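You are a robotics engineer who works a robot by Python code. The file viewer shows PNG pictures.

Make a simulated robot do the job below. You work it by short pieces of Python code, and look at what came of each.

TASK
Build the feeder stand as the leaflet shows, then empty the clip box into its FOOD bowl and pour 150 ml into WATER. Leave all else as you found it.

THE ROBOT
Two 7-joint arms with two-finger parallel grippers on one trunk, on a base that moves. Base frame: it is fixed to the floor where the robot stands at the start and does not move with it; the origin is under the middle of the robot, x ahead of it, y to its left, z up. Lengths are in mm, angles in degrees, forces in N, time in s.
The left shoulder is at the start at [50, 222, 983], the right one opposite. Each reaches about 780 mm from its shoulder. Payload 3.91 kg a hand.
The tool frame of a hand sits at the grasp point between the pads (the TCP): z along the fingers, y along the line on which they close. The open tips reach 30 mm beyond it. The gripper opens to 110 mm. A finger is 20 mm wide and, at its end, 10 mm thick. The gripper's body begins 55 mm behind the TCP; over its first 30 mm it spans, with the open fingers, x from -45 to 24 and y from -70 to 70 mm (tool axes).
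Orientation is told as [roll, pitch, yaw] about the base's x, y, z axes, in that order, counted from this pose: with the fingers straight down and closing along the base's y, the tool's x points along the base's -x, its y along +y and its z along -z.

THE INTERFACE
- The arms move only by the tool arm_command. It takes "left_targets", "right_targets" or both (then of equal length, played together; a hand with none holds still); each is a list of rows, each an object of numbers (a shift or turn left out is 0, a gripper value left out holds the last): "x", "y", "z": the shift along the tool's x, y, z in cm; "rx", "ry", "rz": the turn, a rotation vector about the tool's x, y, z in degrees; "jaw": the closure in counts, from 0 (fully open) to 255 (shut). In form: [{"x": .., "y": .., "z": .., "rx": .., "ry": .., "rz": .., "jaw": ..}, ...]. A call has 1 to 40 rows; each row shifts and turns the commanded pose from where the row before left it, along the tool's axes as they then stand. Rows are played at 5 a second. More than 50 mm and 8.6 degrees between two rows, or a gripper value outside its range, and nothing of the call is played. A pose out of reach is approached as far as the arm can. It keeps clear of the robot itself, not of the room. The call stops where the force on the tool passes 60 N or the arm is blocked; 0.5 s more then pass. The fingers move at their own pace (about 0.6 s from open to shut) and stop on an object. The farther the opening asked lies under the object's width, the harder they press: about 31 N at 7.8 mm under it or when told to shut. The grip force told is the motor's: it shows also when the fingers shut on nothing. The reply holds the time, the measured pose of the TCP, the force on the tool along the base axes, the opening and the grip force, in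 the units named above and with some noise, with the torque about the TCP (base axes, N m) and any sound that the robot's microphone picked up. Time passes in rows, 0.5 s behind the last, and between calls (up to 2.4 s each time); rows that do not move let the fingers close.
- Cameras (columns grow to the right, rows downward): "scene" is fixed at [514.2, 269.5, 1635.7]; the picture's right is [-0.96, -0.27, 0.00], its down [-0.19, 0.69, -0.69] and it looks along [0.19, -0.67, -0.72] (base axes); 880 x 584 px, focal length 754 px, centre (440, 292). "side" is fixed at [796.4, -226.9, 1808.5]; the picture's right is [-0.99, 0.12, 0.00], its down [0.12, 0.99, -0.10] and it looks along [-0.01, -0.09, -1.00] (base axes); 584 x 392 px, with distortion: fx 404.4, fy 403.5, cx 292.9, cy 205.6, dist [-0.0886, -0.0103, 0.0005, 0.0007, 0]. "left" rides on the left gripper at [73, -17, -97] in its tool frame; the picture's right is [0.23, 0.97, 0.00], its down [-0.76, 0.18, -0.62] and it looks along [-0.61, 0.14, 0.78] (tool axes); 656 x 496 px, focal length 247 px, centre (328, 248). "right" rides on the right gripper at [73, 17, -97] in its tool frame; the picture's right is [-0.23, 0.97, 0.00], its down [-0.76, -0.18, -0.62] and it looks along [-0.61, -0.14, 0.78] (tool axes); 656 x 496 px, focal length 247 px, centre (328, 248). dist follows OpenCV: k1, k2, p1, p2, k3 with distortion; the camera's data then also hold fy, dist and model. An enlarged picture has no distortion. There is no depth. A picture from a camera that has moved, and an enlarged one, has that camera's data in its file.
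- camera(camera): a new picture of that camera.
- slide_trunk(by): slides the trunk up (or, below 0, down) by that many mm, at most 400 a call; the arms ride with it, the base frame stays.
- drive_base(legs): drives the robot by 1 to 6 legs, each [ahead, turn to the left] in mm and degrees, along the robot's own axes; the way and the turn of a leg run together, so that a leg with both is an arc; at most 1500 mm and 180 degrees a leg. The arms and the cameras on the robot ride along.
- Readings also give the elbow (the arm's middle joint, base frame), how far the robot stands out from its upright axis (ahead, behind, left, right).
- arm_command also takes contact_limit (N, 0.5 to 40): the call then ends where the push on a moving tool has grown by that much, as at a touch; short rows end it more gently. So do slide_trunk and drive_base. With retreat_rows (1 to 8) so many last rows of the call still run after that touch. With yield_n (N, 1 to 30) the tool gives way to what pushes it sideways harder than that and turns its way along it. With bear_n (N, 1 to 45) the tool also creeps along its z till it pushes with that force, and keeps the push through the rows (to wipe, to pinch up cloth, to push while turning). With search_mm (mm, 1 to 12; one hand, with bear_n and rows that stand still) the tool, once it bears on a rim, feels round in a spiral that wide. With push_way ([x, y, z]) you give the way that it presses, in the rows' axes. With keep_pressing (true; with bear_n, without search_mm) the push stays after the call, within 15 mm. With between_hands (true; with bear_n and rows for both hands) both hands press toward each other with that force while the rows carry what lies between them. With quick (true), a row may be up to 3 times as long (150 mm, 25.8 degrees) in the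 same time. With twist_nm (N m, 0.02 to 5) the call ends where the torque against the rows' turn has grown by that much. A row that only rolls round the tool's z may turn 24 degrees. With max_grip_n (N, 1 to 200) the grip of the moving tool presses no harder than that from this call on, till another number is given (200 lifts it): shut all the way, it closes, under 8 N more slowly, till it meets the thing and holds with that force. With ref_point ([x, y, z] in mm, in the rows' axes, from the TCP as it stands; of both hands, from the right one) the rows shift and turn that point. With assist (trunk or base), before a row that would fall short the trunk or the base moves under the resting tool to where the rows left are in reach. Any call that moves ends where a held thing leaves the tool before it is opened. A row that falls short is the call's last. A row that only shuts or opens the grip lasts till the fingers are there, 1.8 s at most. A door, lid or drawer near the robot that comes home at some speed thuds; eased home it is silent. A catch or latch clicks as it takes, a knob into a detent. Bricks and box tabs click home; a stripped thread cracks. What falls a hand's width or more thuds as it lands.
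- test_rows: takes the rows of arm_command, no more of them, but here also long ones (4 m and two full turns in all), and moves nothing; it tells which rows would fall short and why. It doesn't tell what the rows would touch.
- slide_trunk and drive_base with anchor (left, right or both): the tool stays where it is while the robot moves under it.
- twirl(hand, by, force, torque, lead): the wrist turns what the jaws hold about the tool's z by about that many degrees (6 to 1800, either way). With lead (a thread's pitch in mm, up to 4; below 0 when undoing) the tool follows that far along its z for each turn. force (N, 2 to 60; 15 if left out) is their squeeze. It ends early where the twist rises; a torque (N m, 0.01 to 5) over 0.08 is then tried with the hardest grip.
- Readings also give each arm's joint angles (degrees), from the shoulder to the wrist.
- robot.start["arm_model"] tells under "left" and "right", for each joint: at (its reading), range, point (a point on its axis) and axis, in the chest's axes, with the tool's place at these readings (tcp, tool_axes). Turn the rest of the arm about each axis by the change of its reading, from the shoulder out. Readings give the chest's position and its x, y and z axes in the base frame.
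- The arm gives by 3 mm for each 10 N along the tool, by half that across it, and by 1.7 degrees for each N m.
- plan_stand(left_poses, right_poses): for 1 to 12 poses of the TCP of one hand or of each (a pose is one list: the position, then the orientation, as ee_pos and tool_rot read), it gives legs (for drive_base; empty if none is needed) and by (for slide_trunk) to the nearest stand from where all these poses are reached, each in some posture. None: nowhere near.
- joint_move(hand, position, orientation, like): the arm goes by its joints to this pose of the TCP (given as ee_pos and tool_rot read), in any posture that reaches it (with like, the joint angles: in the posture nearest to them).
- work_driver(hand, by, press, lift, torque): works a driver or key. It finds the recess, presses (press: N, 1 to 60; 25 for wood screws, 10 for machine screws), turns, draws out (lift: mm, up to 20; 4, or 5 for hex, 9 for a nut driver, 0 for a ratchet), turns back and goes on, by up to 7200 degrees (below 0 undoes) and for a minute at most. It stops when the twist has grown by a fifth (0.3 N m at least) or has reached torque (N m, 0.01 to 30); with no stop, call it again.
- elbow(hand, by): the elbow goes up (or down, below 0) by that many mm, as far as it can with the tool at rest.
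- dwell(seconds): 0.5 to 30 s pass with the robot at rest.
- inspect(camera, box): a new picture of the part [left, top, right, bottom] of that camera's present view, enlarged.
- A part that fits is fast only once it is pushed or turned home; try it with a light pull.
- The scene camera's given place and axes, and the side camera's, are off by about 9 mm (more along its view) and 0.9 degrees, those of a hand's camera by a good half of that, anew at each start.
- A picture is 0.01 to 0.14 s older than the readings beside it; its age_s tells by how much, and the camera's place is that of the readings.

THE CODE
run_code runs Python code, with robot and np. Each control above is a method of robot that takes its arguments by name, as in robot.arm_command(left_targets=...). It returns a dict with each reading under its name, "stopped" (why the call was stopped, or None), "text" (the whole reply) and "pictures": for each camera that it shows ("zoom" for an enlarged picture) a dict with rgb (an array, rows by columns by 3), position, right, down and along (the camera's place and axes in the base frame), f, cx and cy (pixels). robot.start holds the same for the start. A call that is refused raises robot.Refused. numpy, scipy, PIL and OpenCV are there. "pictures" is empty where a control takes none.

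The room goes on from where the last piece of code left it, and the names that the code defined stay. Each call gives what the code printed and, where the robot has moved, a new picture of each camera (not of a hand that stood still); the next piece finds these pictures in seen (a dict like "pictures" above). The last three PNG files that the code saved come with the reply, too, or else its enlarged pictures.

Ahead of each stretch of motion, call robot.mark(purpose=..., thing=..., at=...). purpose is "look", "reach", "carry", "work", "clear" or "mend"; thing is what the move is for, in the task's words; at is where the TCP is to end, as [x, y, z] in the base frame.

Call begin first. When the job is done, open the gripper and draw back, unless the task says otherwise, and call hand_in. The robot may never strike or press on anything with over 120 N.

Request:
begin()

```text
The code runs in /workdir/runs/start0.
clock: 0.0
left_ee_pos: [396.9, -72.3, 974.9]
left_tool_rot: [0.0, 0.0, 0.0]
left_force: [0.9, -0.3, 0.1]
left_wrist_torque: [-0.02, -0.03, 0.02]
left_grip_width: 110.0
left_gripper_force: 0.1
left_joint angles: [99.5, -4.3, -65.6, 74.6, 93.4, -115.2, 81.8]
left_elbow: [341.4, 181.9, 1039.3]
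right_ee_pos: [281.6, -370.7, 1007.9]
right_tool_rot: [0.0, 0.0, 0.0]
right_force: [0.0, 0.0, 0.2]
right_wrist_torque: [-0.04, 0.02, 0.0]
right_grip_width: 109.7
right_gripper_force: 0.1
right_joint angles: [19.4, 127.6, 1.8, 114.9, 132.3, -94.6, 20.6]
right_elbow: [8.6, -457.0, 1162.2]
trunk travel left (down, up): [-225.0, 257.0]
robot x, y, heading: [-1.1, -1.6, 0.1]
stands out: [442.0, 293.0, 293.0, 530.0]
chest position: [-0.2, -0.9, 984.3]
chest axes: [[1.0, 0.0, 0.0], [0.0, 1.0, 0.0], [0.0, 0.0, 1.0]]
at 0 s; pictures: scene, right, left, side
```

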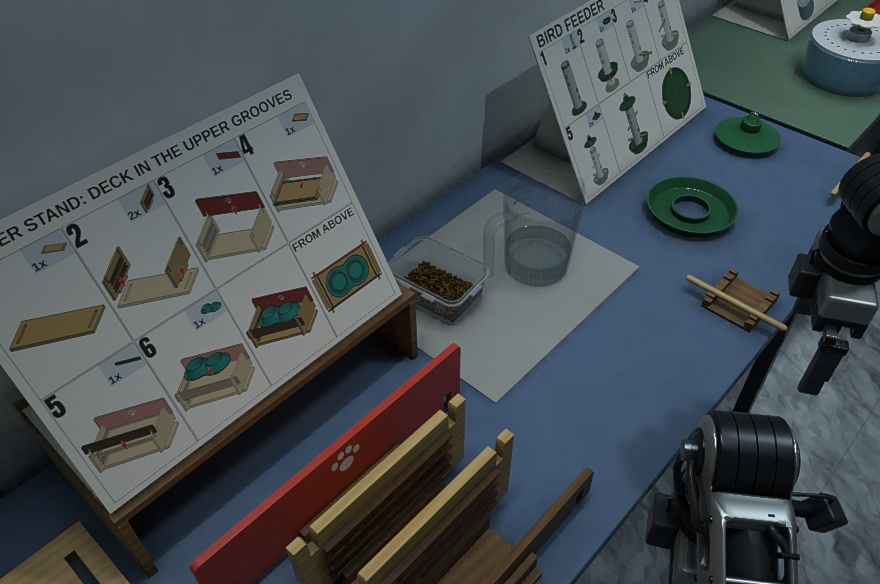

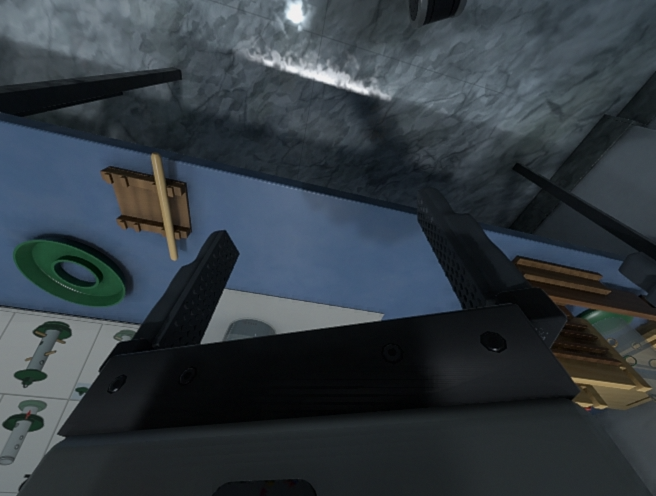

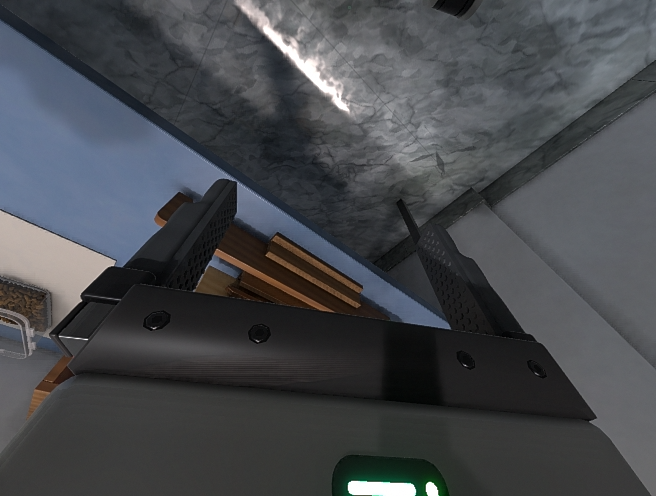

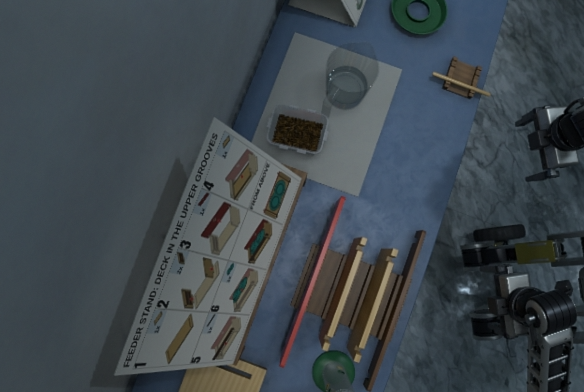

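```python
from PIL import Image
import cv2, json
print(robot.start.keys())
print(robot.start['arm_model'])
for k,v in robot.start['pictures'].items():
    print(k,{a:b for a,b in v.items() if a!='rgb'})
r=robot.inspect(camera='scene',box=[0,170,220,390])
r=robot.inspect(camera='scene',box=[180,70,400,290])
r=robot.inspect(camera='scene',box=[40,290,280,510])
```

```text
dict_keys(['stopped', 'text', 'clock', 'left_ee_pos', 'left_tool_rot', 'left_force', 'left_wrist_torque', 'left_grip_width', 'left_gripper_force', 'left_joint angles', 'left_elbow', 'right_ee_pos', 'right_tool_rot', 'right_force', 'right_wrist_torque', 'right_grip_width', 'right_gripper_force', 'right_joint angles', 'right_elbow', 'trunk travel left (down, up)', 'robot x, y, heading', 'stands out', 'chest position', 'chest axes', 'pictures', 'arm_model'])
{'left': {'at': [99.51, -4.31, -65.64, 74.64, 93.45, -115.17, 81.83], 'range': [[-66.0, 170.0], [-23.0, 147.0], [-147.0, 147.0], [2.0, 144.0], [-164.0, 164.0], [-115.0, 115.0], [-172.0, 172.0]], 'point': [[50.0, 157.8, 0.0], [50.0, 222.2, 0.0], [137.8, 215.5, 14.7], [340.0, 181.7, 57.0], [371.6, 102.5, 97.2], [397.0, -72.9, 180.4], [397.0, -72.9, 125.4]], 'axis': [[0.0, -1.0, 0.0], [-0.1653, 0.0, 0.9862], [-0.9835, 0.0751, -0.1648], [0.12, -0.4112, -0.9036], [-0.1296, 0.8959, -0.425], [-0.9897, -0.1431, 0.0002], [0.0002, -0.0003, 1.0]], 'slides': [False, False, False, False, False, False, False], 'tcp': [396.9, -72.9, -9.6], 'tool_axes': [[-1.0, -0.001, 0.0002], [-0.001, 1.0, 0.0003], [-0.0002, 0.0003, -1.0]]}, 'right': {'at': [19.37, 127.58, 1.81, 114.86, 132.34, -94.6, 20.6], 'range': [[-66.0, 170.0], [-23.0, 147.0], [-147.0, 147.0], [2.0, 144.0], [-164.0, 164.0], [-115.0, 115.0], [-172.0, 172.0]], 'point': [[50.0, -157.8, 0.0], [50.0, -222.2, 0.0], [31.9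, -293.0, 51.4], [8.5, -457.7, 178.3], [98.7, -439.6, 199.2], [281.4, -370.9, 214.9], [281.4, -370.9, 159.9]], 'axis': [[0.0, -1.0, 0.0], [-0.9434, 0.0, -0.3316], [-0.2023, -0.7925, 0.5754], [-0.2924, 0.6096, 0.7368], [0.9331, 0.3506, 0.0802], [0.3518, -0.9361, 0.0], [0.0, 0.0, -1.0]], 'slides': [False, False, False, False, False, False, False], 'tcp': [281.4, -370.9, 24.9], 'tool_axes': [[-1.0, 0.0, 0.0], [0.0, 1.0, 0.0], [0.0, 0.0, -1.0]]}}
scene {'position': array([ 514.2,  269.5, 1635.7]), 'right': array([-0.9631, -0.2693,  0.    ]), 'down': array([-0.1942,  0.6947, -0.6926]), 'along': array([ 0.1865, -0.667 , -0.7213]), 'f': 753.9, 'cx': 440.0, 'cy': 292.0, 'age_s': 0.081}
right {'position': array([ 208.1, -354.2, 1104.7]), 'right': array([2.259e-01, 9.741e-01, 5.000e-04]), 'down': array([ 0.7609, -0.1768,  0.6243]), 'along': array([ 0.6083, -0.1407, -0.7812]), 'f': 247.4, 'cx': 328.0, 'cy': 248.0, 'age_s': 0.033}
left {'position': array([ 324. ,  -88.7, 1068.8]), 'right': array([-2.287e-01,  9.735e-01,  9.000e-04]), 'down': array([0.7617, 0.1784, 0.623 ]), 'along': array([ 0.6063,  0.1432, -0.7822]), 'f': 247.4, 'cx': 328.0, 'cy': 248.0, 'age_s': 0.024}
side {'position': array([ 796.4, -226.9, 1808.5]), 'right': array([-0.993,  0.118,  0.   ]), 'down': array([ 0.1174,  0.9885, -0.0952]), 'along': array([-0.0112, -0.0946, -0.9955]), 'f': 404.4, 'cx': 292.9, 'cy': 205.6, 'fy': 403.5, 'dist': array([-0.0886, -0.0103,  0.0005,  0.0007,  0.    ]), 'model': 'radial', 'age_s': 0.112}
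at 0 s; pictures: 002_zoom.png, 003_zoom.png, 004_zoom.png
```

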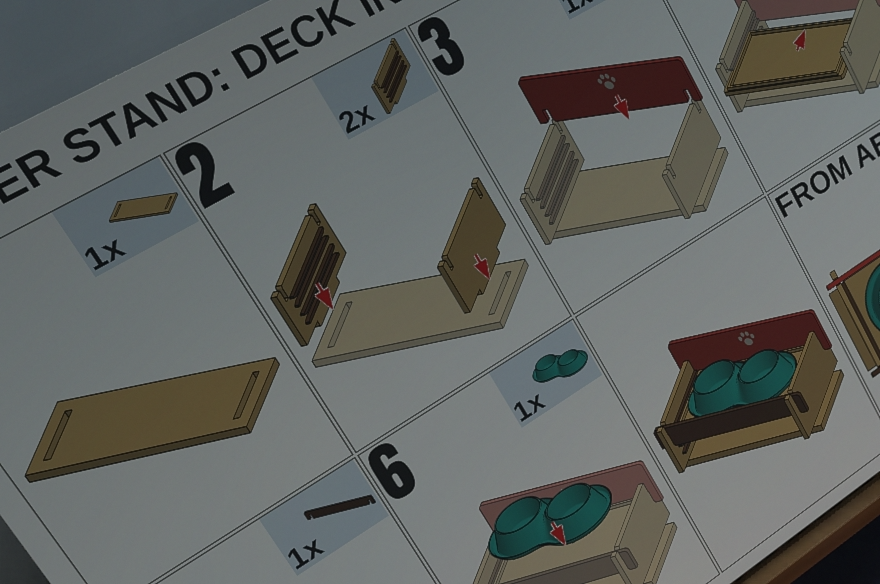

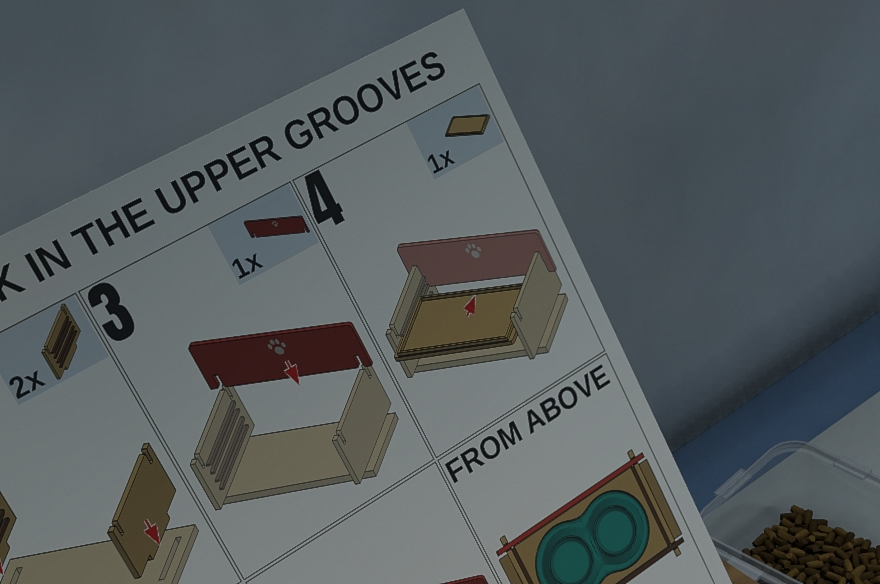

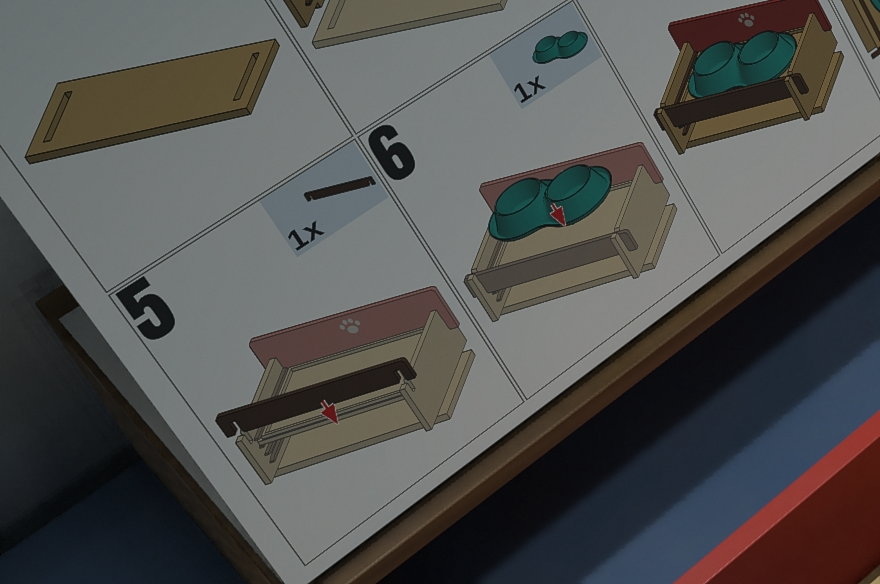

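```python
def zoom(cam,box,name=None,gain=1.0,gamma=0.7):
    r=robot.inspect(camera=cam,box=list(map(int,box)))
    p=r['pictures']['zoom']
    if name:
        a=p['rgb'].astype(float)/255
        a=np.clip(a*gain,0,1)**gamma
        Image.fromarray((a*255).astype(np.uint8)).save(name)
    return p
p=zoom('scene',[90,215,210,315],'a.png',1.6)
p=zoom('scene',[175,170,295,270],'b.png',1.6)
p=zoom('scene',[255,135,355,225],'c.png',1.6)
print({a:b for a,b in p.items() if a!='rgb'},p['rgb'].shape)
```

```text
{'position': array([ 514.2,  269.5, 1635.7]), 'right': array([-0.9631, -0.2693,  0.    ]), 'down': array([-0.1942,  0.6947, -0.6926]), 'along': array([ 0.1865, -0.667 , -0.7213]), 'f': 4891.8, 'cx': 1316.0, 'cy': 1018.8, 'age_s': 0.081} (584, 880, 3)
at 0 s; pictures: a.png, b.png, c.png
```

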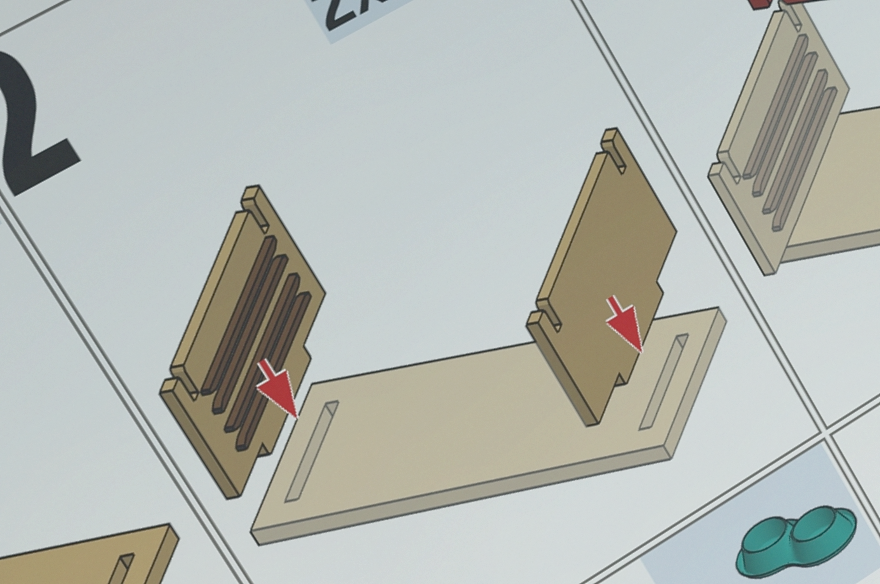

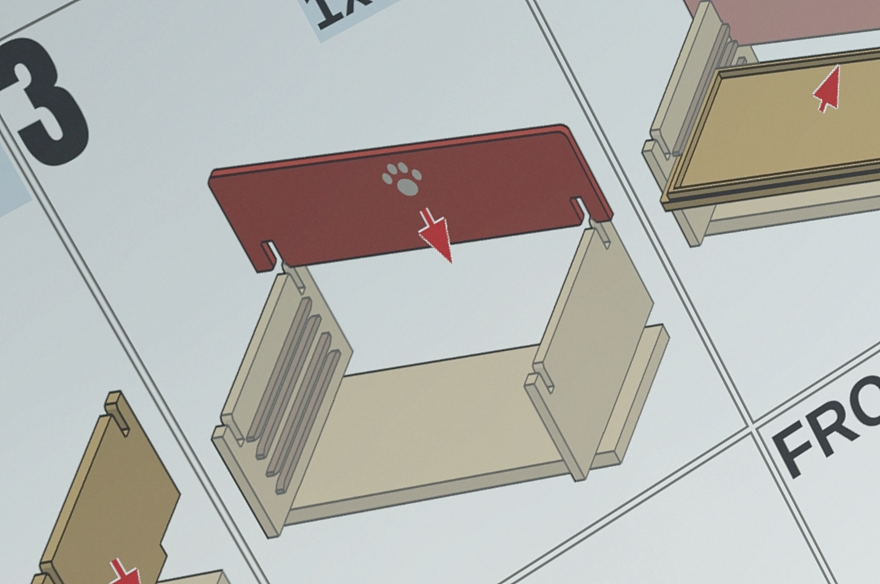

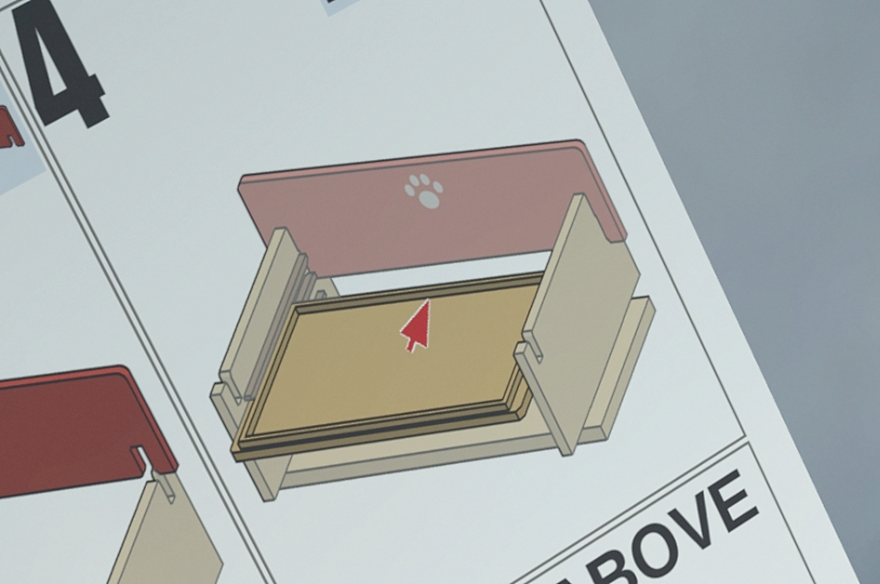

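```python
p=zoom('scene',[70,385,200,485],'a.png',1.6)
p=zoom('scene',[160,270,330,420],'b.png',1.6)
p=zoom('scene',[295,225,400,320],'c.png',1.6)
```

```text
at 0 s; pictures: a.png, b.png, c.png
```

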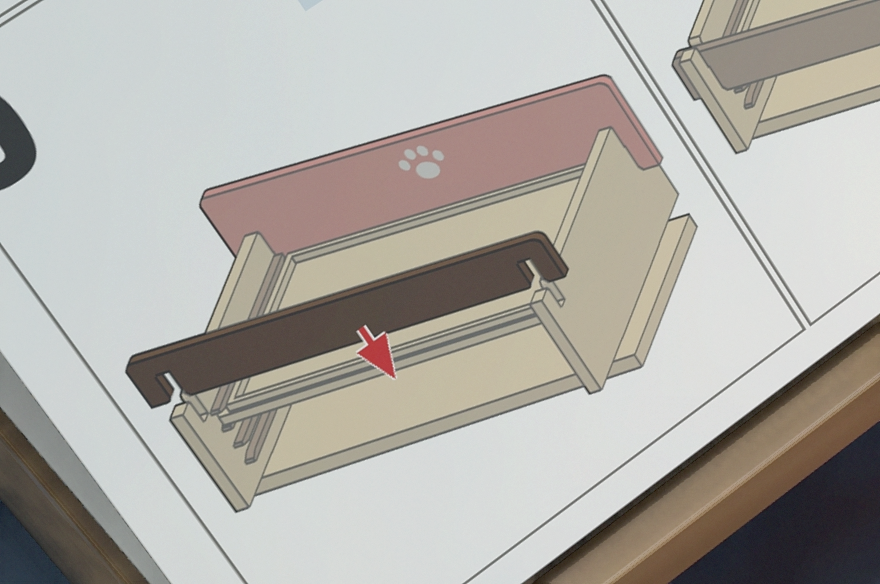

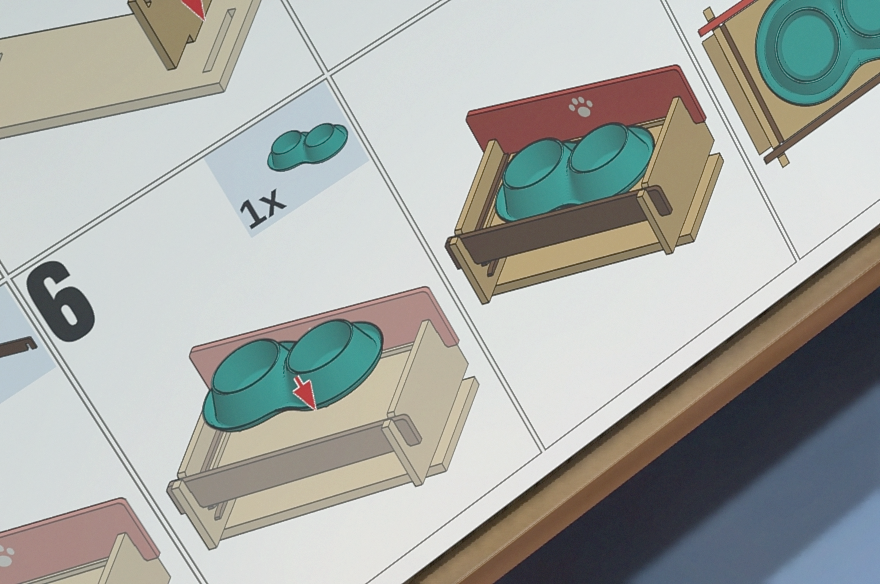

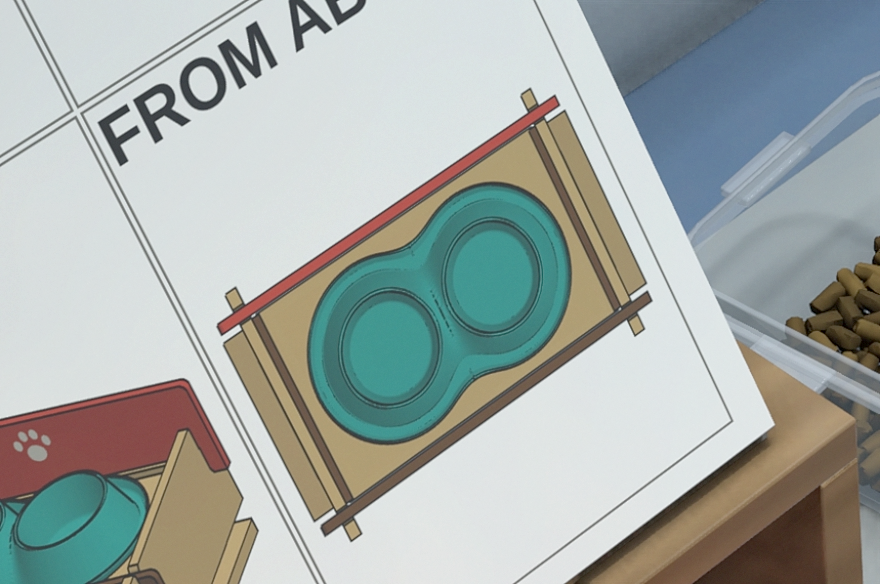

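```python
p=zoom('side',[170,180,460,392],'a.png',1.6)
p=zoom('scene',[170,330,620,584],'b.png',1.6)
p=zoom('scene',[380,160,650,410],'c.png',1.6)
```

```text
at 0 s; pictures: a.png, b.png, c.png
```

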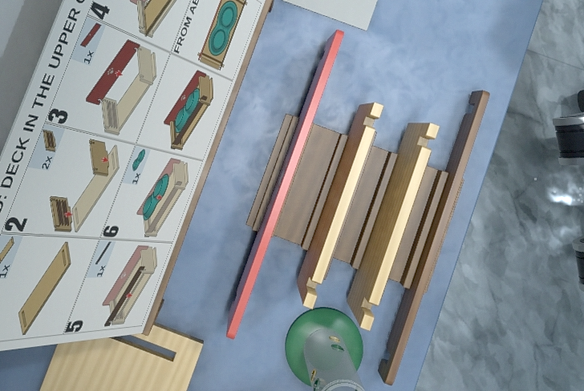

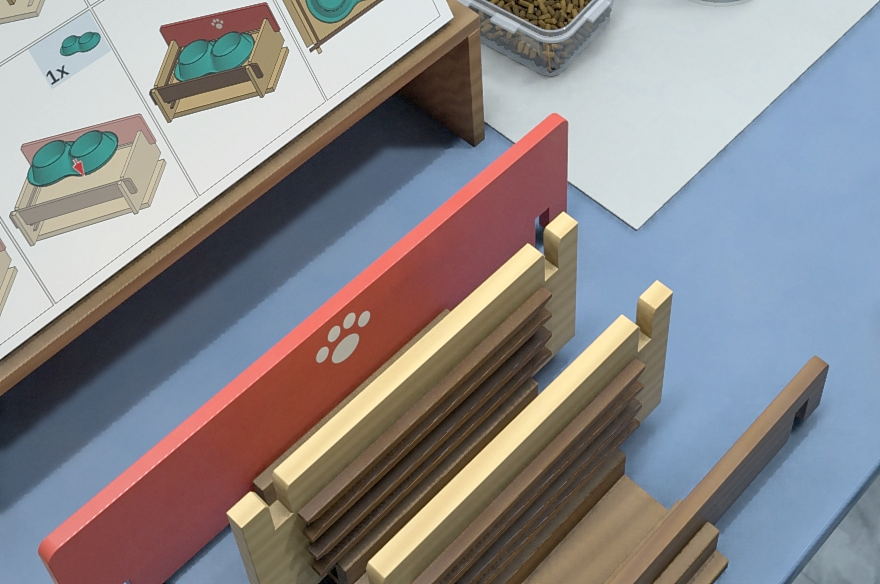

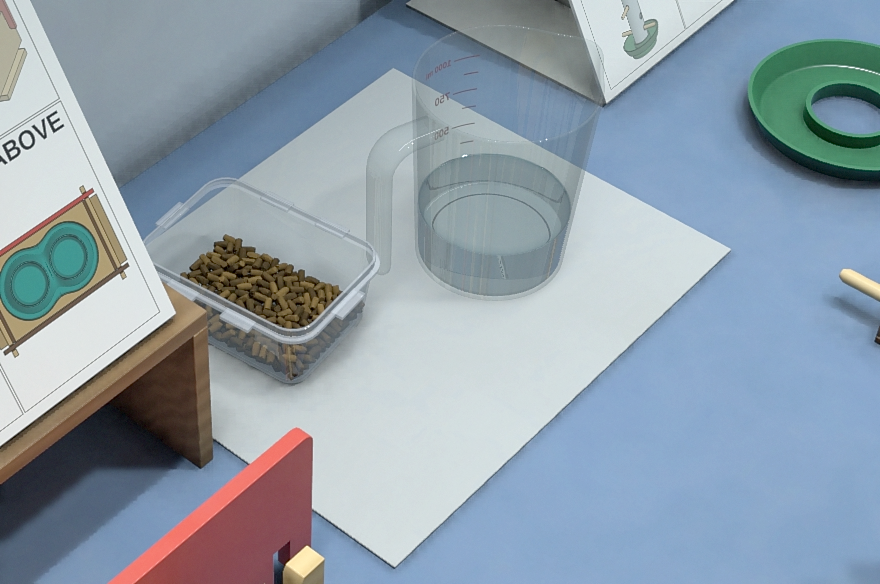

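```python
p=zoom('scene',[385,230,500,330],'a.png',1.6)
p=zoom('side',[255,90,345,165],'b.png',1.6)
p=zoom('scene',[470,170,600,295],'c.png',1.6)
```

```text
at 0 s; pictures: a.png, b.png, c.png
```

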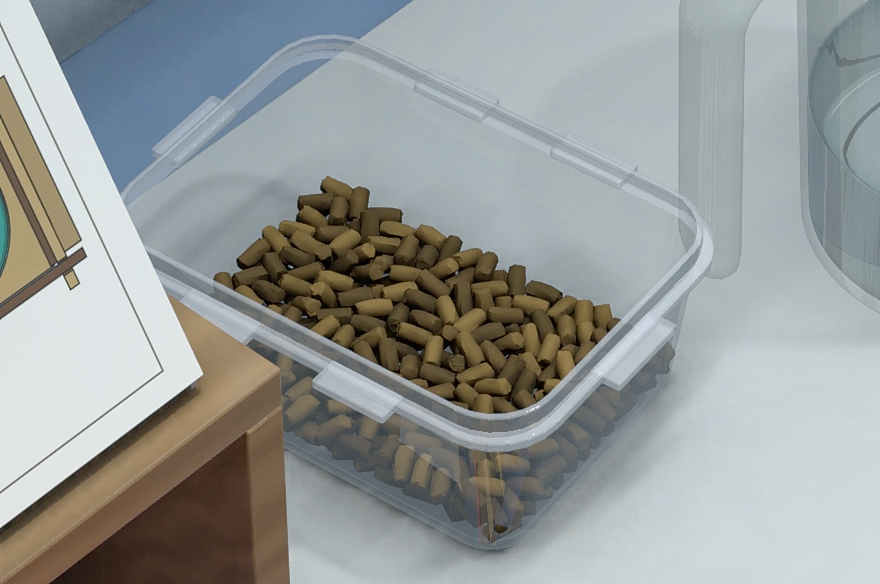

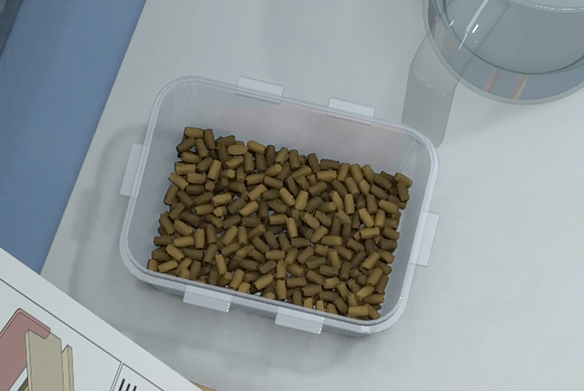

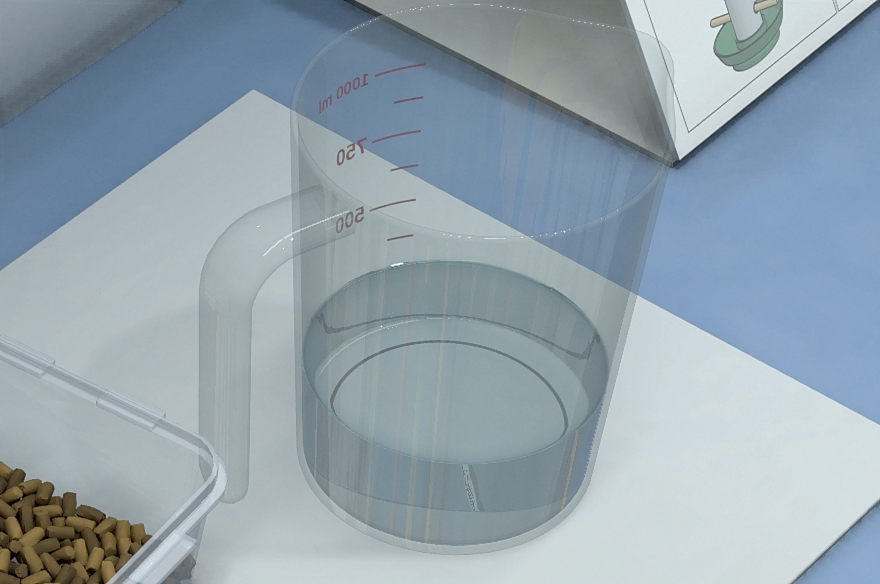

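```python
p=zoom('right',[480,220,656,420],'a.png',1.6)
p=zoom('left',[130,160,480,350],'b.png',1.6)
p=zoom('side',[110,300,420,392],'c.png',1.6)
```

```text
at 0 s; pictures: a.png, b.png, c.png
```

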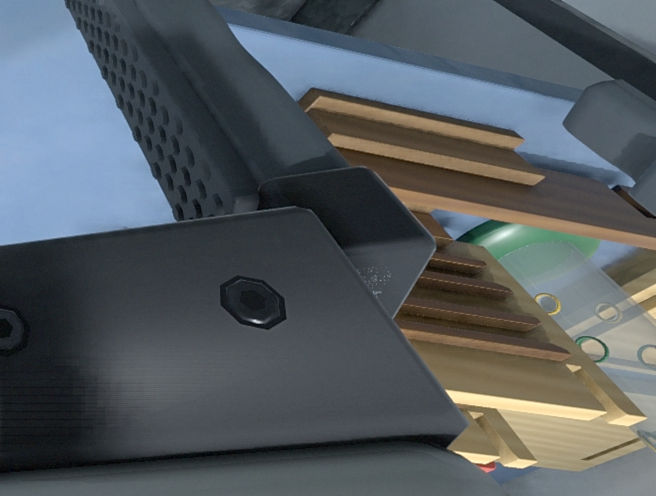

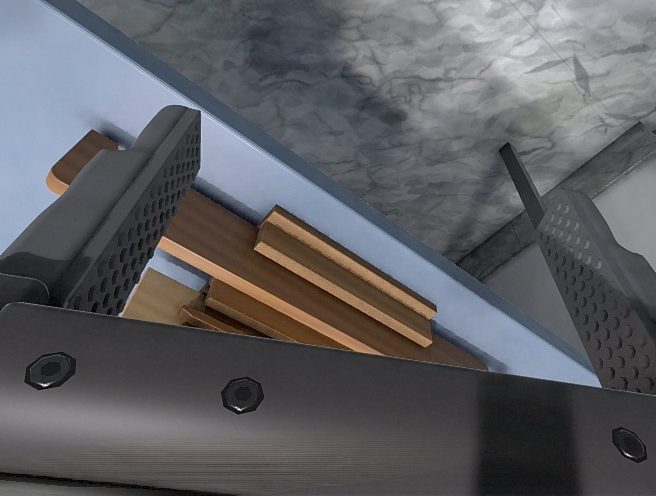

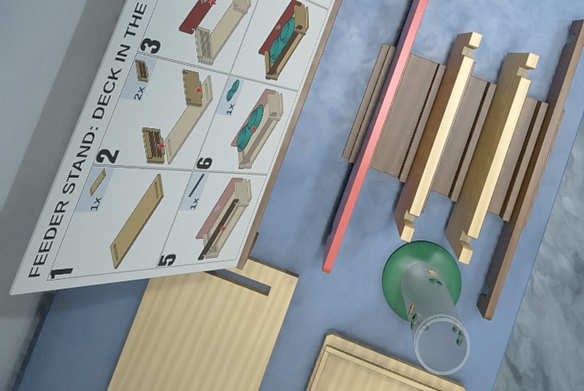

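```python
from scipy.spatial.transform import Rotation as Rot
def ray(p,u,v):
    x=(u-p['cx'])/p['f']; y=(v-p['cy'])/p.get('fy',p['f'])
    if p.get('dist') is not None and 'dist' in p:
        K=np.array([[p['f'],0,p['cx']],[0,p.get('fy',p['f']),p['cy']],[0,0,1]])
        x,y=cv2.undistortPoints(np.array([[[u,v]]],float),K,np.array(p['dist']))[0,0]
    d=np.array(p['right'])*x+np.array(p['down'])*y+np.array(p['along'])
    return np.array(p['position'],float),d/np.linalg.norm(d)
def onz(p,u,v,z):
    o,d=ray(p,u,v); return o+d*(z-o[2])/d[2]
def tri(*obs):
    A=np.zeros((3,3));b=np.zeros(3);rs=[]
    for p,u,v in obs:
        o,d=ray(p,u,v);M=np.eye(3)-np.outer(d,d);A+=M;b+=M@o;rs.append((o,M))
    X=np.linalg.solve(A,b)
    return X,[round(float(np.linalg.norm(M@(X-o))),1) for o,M in rs]
def proj(p,X):
    X=np.atleast_2d(np.array(X,float))-np.array(p['position'])
    x=X@np.array(p['right']);y=X@np.array(p['down']);z=X@np.array(p['along'])
    x=x/z;y=y/z
    if 'dist' in p and p['dist'] is not None:
        k1,k2,p1,p2,k3=p['dist'];r2=x*x+y*y;g=1+k1*r2+k2*r2*r2+k3*r2**3
        x,y=x*g+2*p1*x*y+p2*(r2+2*x*x),y*g+p1*(r2+2*y*y)+2*p2*x*y
    return np.stack([x*p['f']+p['cx'],y*p.get('fy',p['f'])+p['cy']],-1)
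np.set_printoptions(precision=1,suppress=True)
S0=robot.start['pictures']
sc,sd=S0['scene'],S0['side']
for n,a,b in [('paper near-left',(496,401),(360,195)),('paper near-right',(638,267),(402,69)),('paper far right',(496,190),(295,32)),('red top',(456,346),(343,199)),('rail end',(588,469),(422,231))]:
    print(n,tri((sc,*a),(sd,*b)))
pz1=zoom('side',[270,180,450,300],'a.png',1.6)
pz2=zoom('side',[270,280,450,392],'b.png',1.6)
pz3=zoom('scene',[420,330,620,500],'c.png',1.6)
```

```text
paper near-left (array([ 607.8, -332.7,  788.7]), [4.7, 4.7])
paper near-right (array([ 444.8, -660.3,  778.8]), [4.8, 4.8])
paper far right (array([ 715.8, -806.4,  766.9]), [7.3, 7.3])
red top (array([ 665.3, -317.8,  903.7]), [7.7, 7.7])
rail end (array([ 478. , -223.8,  845.9]), [7.6, 7.6])
at 0 s; pictures: a.png, b.png, c.png
```

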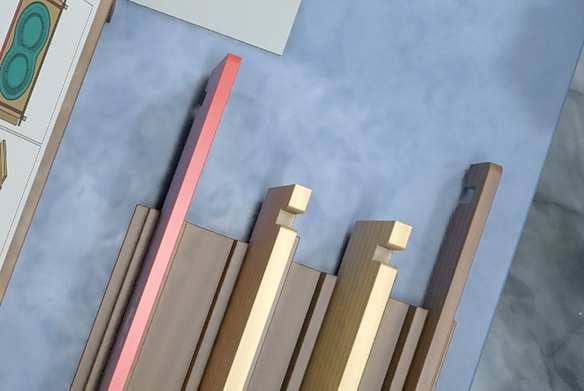

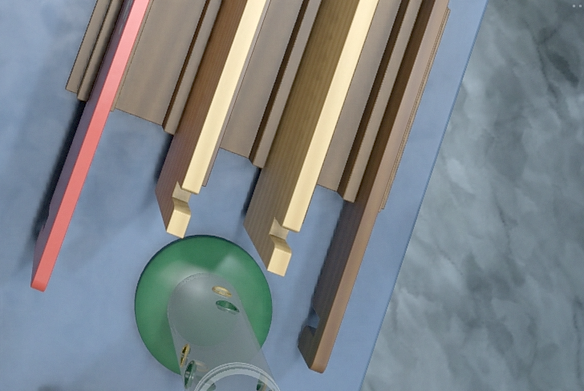

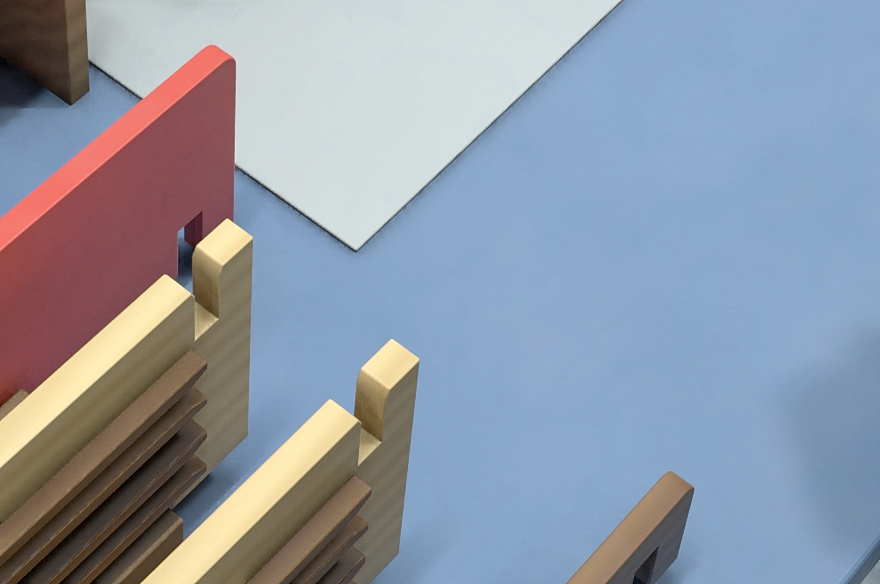

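```python
def ortho(p,x0,x1,y0,y1,z,s=1.0,T=None,grid=50,gain=1.5):
    # image: up = +x, left = +y  (in frame T: 4x4 frame->base)
    xs=np.arange(x1,x0,-1/s); ys=np.arange(y1,y0,-1/s)
    X,Y=np.meshgrid(xs,ys,indexing='ij')
    P=np.stack([X,Y,np.full_like(X,z)],-1).reshape(-1,3)
    if T is not None: P=P@T[:3,:3].T+T[:3,3]
    uv=proj(p,P)
    behind=((P-np.array(p['position']))@np.array(p['along']))<=0
    uv[behind]=-10
    uv=uv.reshape(X.shape+(2,)).astype(np.float32)
    im=cv2.remap(p['rgb'],uv[...,0]-0.5*0,uv[...,1]-0.5*0,cv2.INTER_CUBIC)
    im=(np.clip(im/255*gain,0,1)**0.75*255).astype(np.uint8)
    if grid:
        ov=im.copy()
        for x in np.arange(np.ceil(x0/grid)*grid,x1,grid):
            r=int(round((x1-x)*s)); cv2.line(ov,(0,r),(im.shape[1],r),(255,255,0),1); cv2.putText(im,str(int(x)),(2,r-2),0,0.4,(255,0,0),1); cv2.putText(ov,str(int(x)),(2,r-2),0,0.4,(255,0,0),1)
        for y in np.arange(np.ceil(y0/grid)*grid,y1,grid):
            c=int(round((y1-y)*s)); cv2.line(ov,(c,0),(c,im.shape[0]),(255,255,0),1); cv2.putText(im,str(int(y)),(c+2,12),0,0.4,(255,0,0),1);cv2.putText(ov,str(int(y)),(c+2,12),0,0.4,(255,0,0),1)
        im=cv2.addWeighted(im,0.7,ov,0.3,0)
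    return im
def save(im,n): Image.fromarray(im).save(n)
save(ortho(sd,0,1400,-900,300,780,0.8,grid=100),'a.png')
save(ortho(sc,0,1400,-1300,300,780,0.6,grid=100),'b.png')
for a in [(507,0),(385,390),(446,195)]: print(onz(sd,*a,780))
```

```text
[ 107.9 -840.3  780. ]
[610.7 164.4 780. ]
[ 387.2 -305.3  780. ]
at 0 s; pictures: a.png, b.png
```

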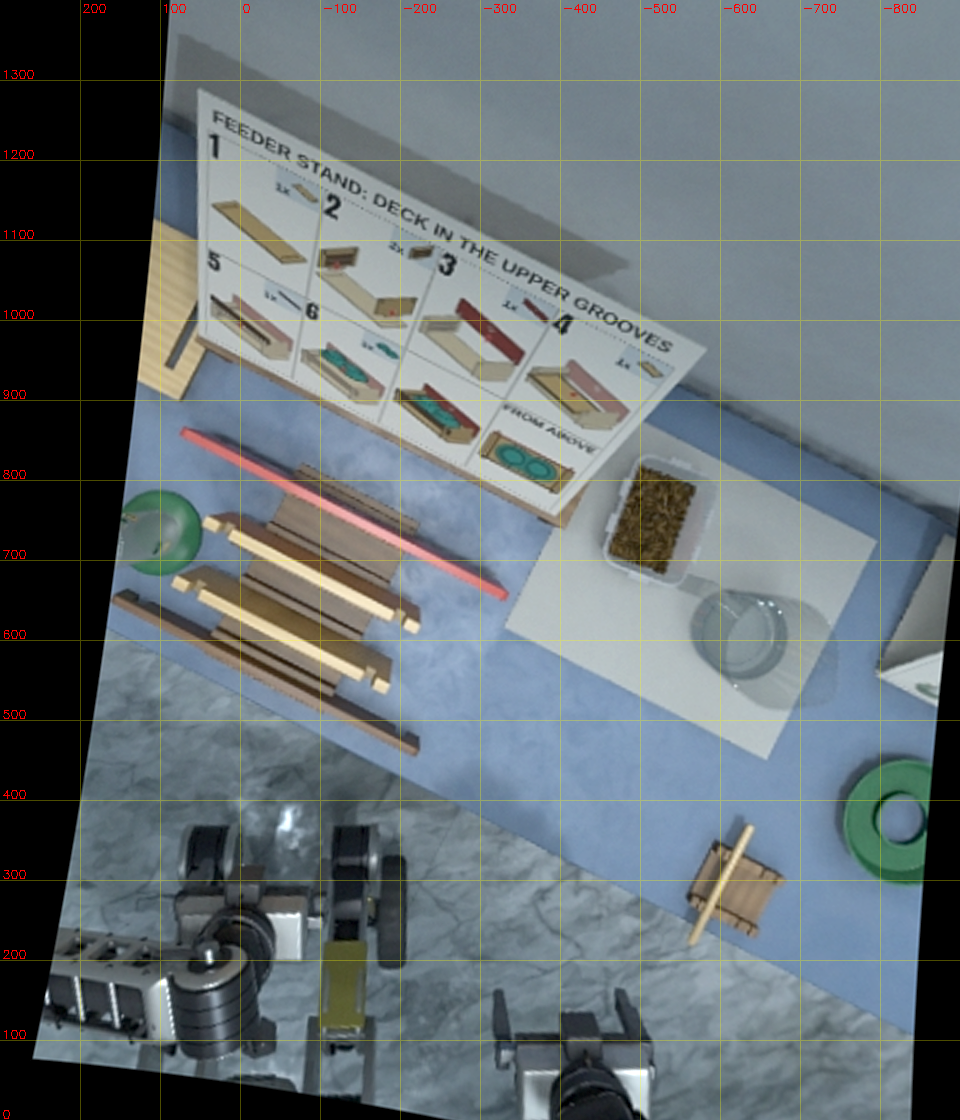

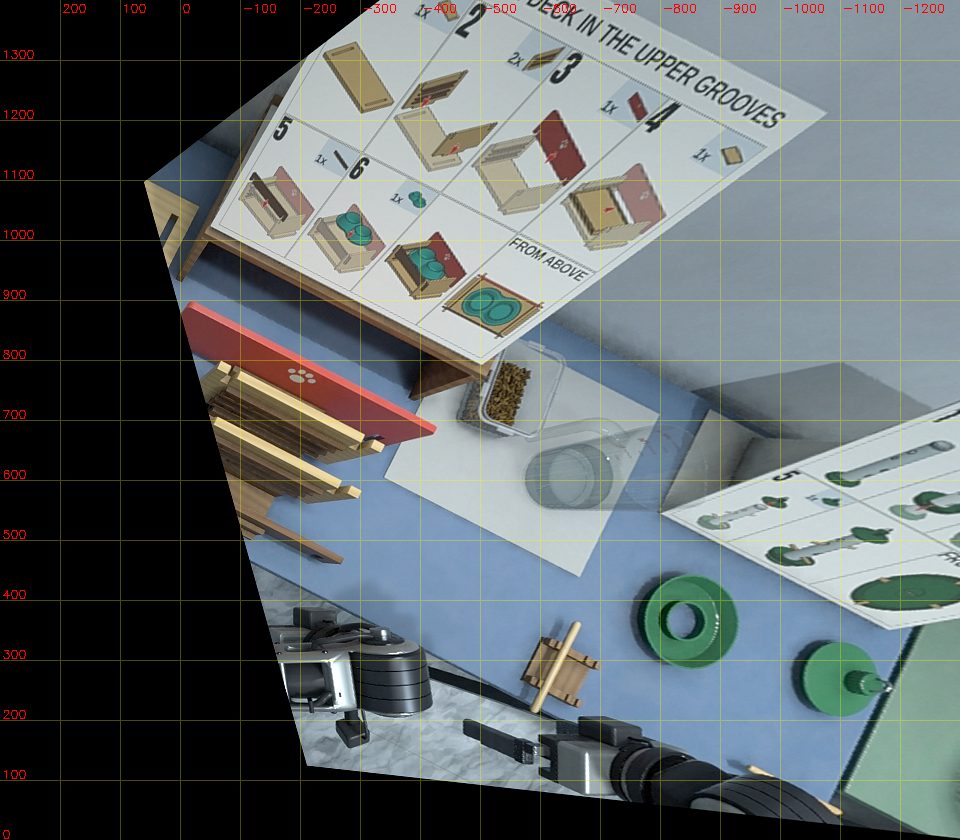

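```python
def frame(th,o=(0,0,0)):
    T=np.eye(4);T[:3,:3]=Rot.from_euler('z',th,degrees=True).as_matrix();T[:3,3]=o;return T
TT=frame(-26)
save(ortho(S0['left'],-300,1400,-1000,2000,0,0.3,T=TT,grid=200),'a.png')
save(ortho(S0['right'],-300,1400,-1400,2000,0,0.28,T=TT,grid=200),'b.png')
save(ortho(sd,400,1150,-600,700,780,0.8,T=TT,grid=100),'c.png')
```

```text
at 0 s; pictures: a.png, b.png, c.png
```

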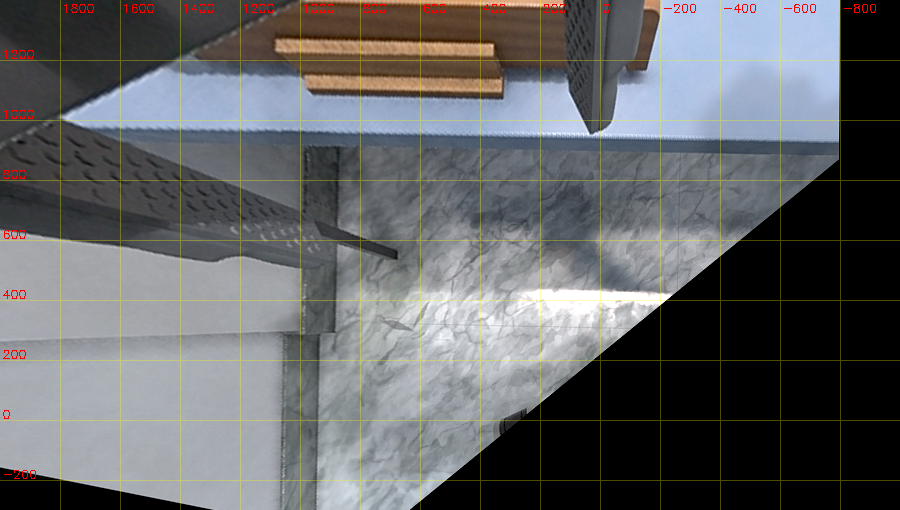

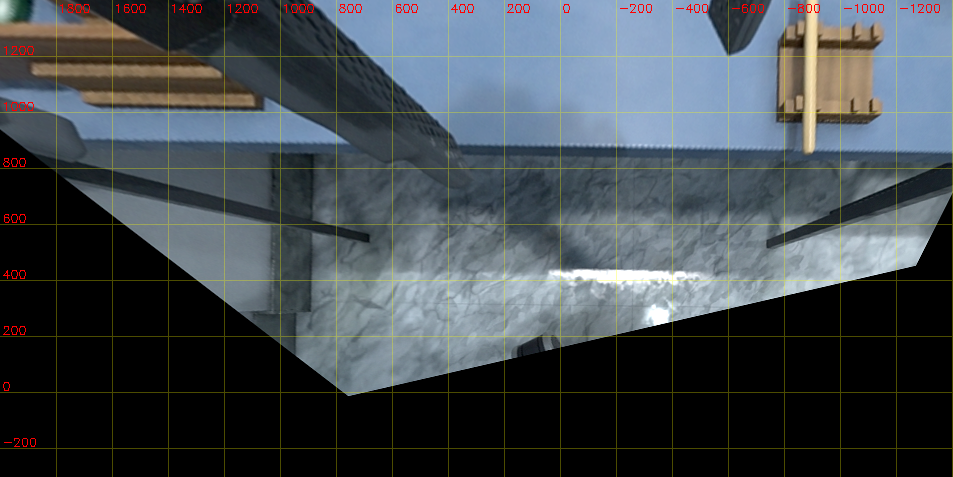

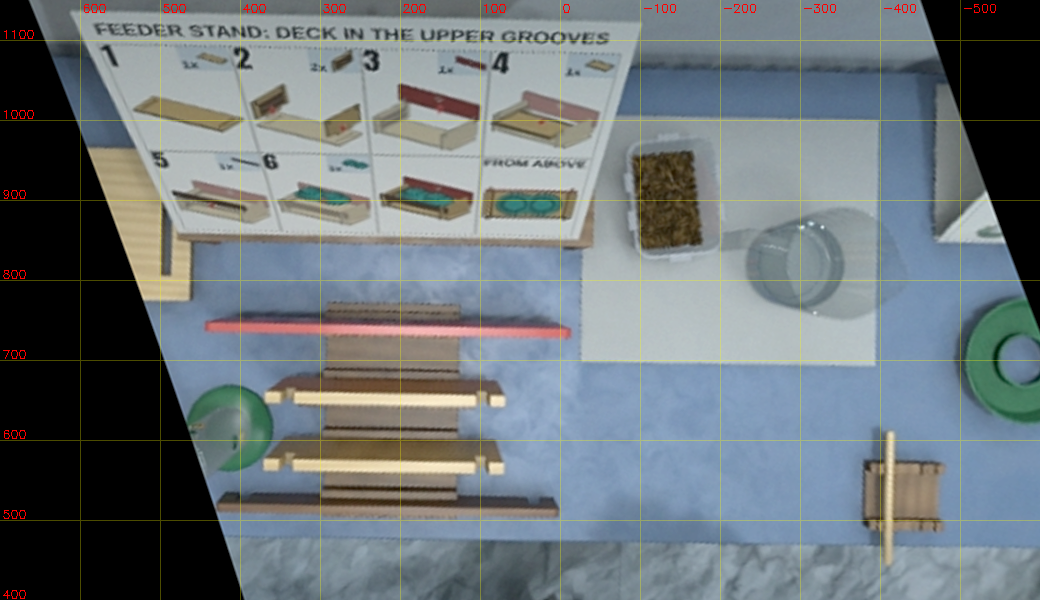

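```python
R0=np.diag([-1.,1,-1])
def RB(rpy): return Rot.from_euler('xyz',rpy,degrees=True).as_matrix()@R0
def rpy_of(R): return Rot.from_matrix(R@R0).as_euler('xyz',degrees=True)
ST={'last':robot.start}
CMD={}
def meas(h,r=None):
    r=r or ST['last']; return np.array(r[h+'_ee_pos'],float),RB(r[h+'_tool_rot'])
def sync(h=None):
    for k in ([h] if h else ['left','right']): CMD[k]=meas(k)
sync()
def rows_from(start,poses,jaws=None):
    p,R=start;rows=[]
    for i,(q,Q) in enumerate(poses):
        d=R.T@(q-p)/10; w=Rot.from_matrix(R.T@Q).as_rotvec(degrees=True)
        row=dict(x=float(d[0]),y=float(d[1]),z=float(d[2]),rx=float(w[0]),ry=float(w[1]),rz=float(w[2]))
        if jaws is not None and jaws[i] is not None: row['jaw']=float(jaws[i])
        rows.append(row);p,R=q,Q
    return rows
def interp(start,wps,step=40,astep=7.5):
    # wps: list of (pos,R[,jaw[,step]])
    p,R=start;poses=[];jaws=[]
    for w in wps:
        q,Q=np.array(w[0],float),w[1]; j=w[2] if len(w)>2 else None; s=w[3] if len(w)>3 else step
        rv=Rot.from_matrix(R.T@Q).as_rotvec()
        n=max(1,int(np.ceil(max(np.linalg.norm(q-p)/s,np.degrees(np.linalg.norm(rv))/astep)-1e-6)))
        for i in range(1,n+1):
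            poses.append((p+(q-p)*i/n,R@Rot.from_rotvec(rv*i/n).as_matrix()));jaws.append(j)
        p,R=q,Q
    return poses,jaws
def brief(r,hs=('left','right')):
    for h in hs:
        print(h,'pos',np.array(r[h+'_ee_pos']),'rot',r[h+'_tool_rot'],'F',r[h+'_force'],'T',r[h+'_wrist_torque'],'w',r[h+'_grip_width'],'g',r[h+'_gripper_force'],'el',r[h+'_elbow'],'q',r[h+'_joint angles'])
    print('stopped:',r['stopped'],'| t',r['clock'],'| base',r['robot x, y, heading'],'chest',r['chest position'],'out',r['stands out'])
def go(h,wps,step=40,astep=7.5,test=False,quiet=False,**kw):
    poses,jaws=interp(CMD[h],wps,step,astep)
    rows=rows_from(CMD[h],poses,jaws)
    if test:
        r=robot.test_rows(**{h+'_targets':rows[:40]}); print(len(rows),r['text']); return r
    for i in range(0,len(rows),40):
        r=robot.arm_command(**{h+'_targets':rows[i:i+40]},**kw); ST['last']=r
        if r['stopped']: break
    if r['stopped'] or kw.get('bear_n') or kw.get('yield_n'): sync(h)
    else: CMD[h]=poses[-1]
    if not quiet: brief(r,(h,))
    return r
def jaw(w): return float(np.clip(255*(1-w/110),0,255))
r=go('left',[([490,170,1190],RB([0,-20,-5]))],test=True)
print(r.keys())
```

```text
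9 every row is in reach
dict_keys(['stopped', 'text', 'every row is in reach', 'pictures'])
at 0 s; pictures: scene, side
```

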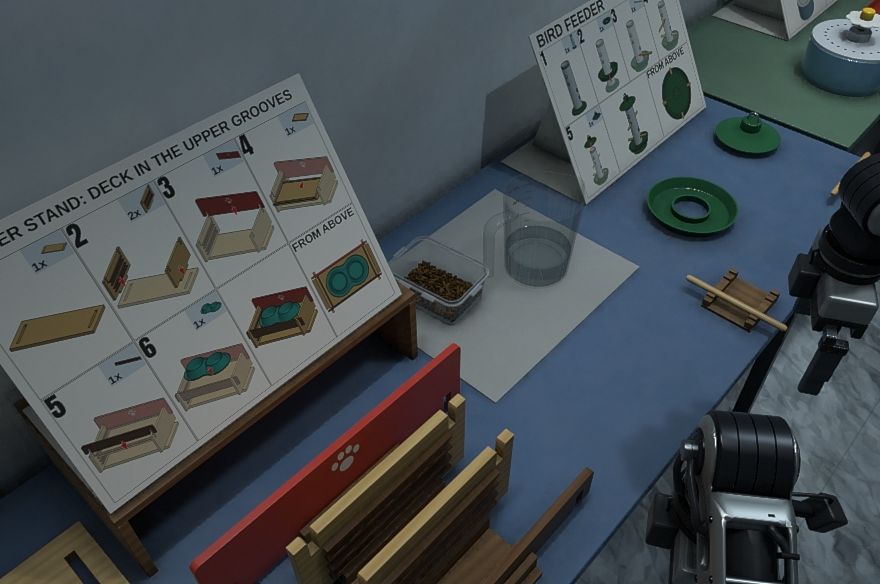

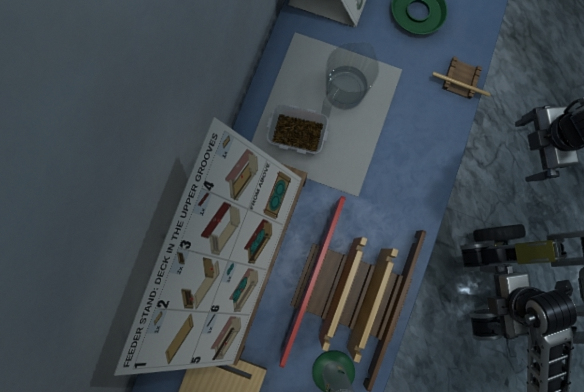

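```python
robot.mark(purpose='look',thing='feeder stand parts',at=[520,170,1170])
r=go('left',[([520,170,1170],RB([0,-30,-5]))])
L1=robot.camera(camera='left')['pictures']['left']
```

```text
left pos [ 519.9  170.9 1169.2] rot [0.2, -29.9, -5.2] F [0.5, 0.5, -1.0] T [0.0, 0.03, 0.0] w 110.0 g 0.1 el [260.5, 340.1, 1164.0] q [130.5, 27.2, -85.2, 65.4, 96.7, -101.2, 35.0]
stopped: None | t 2.3 | base [-1.1, -1.6, 0.1] chest [0.4, 0.5, 983.0] out [548.0, 293.0, 405.0, 530.0]
at 2 s; pictures: scene, left, side
```

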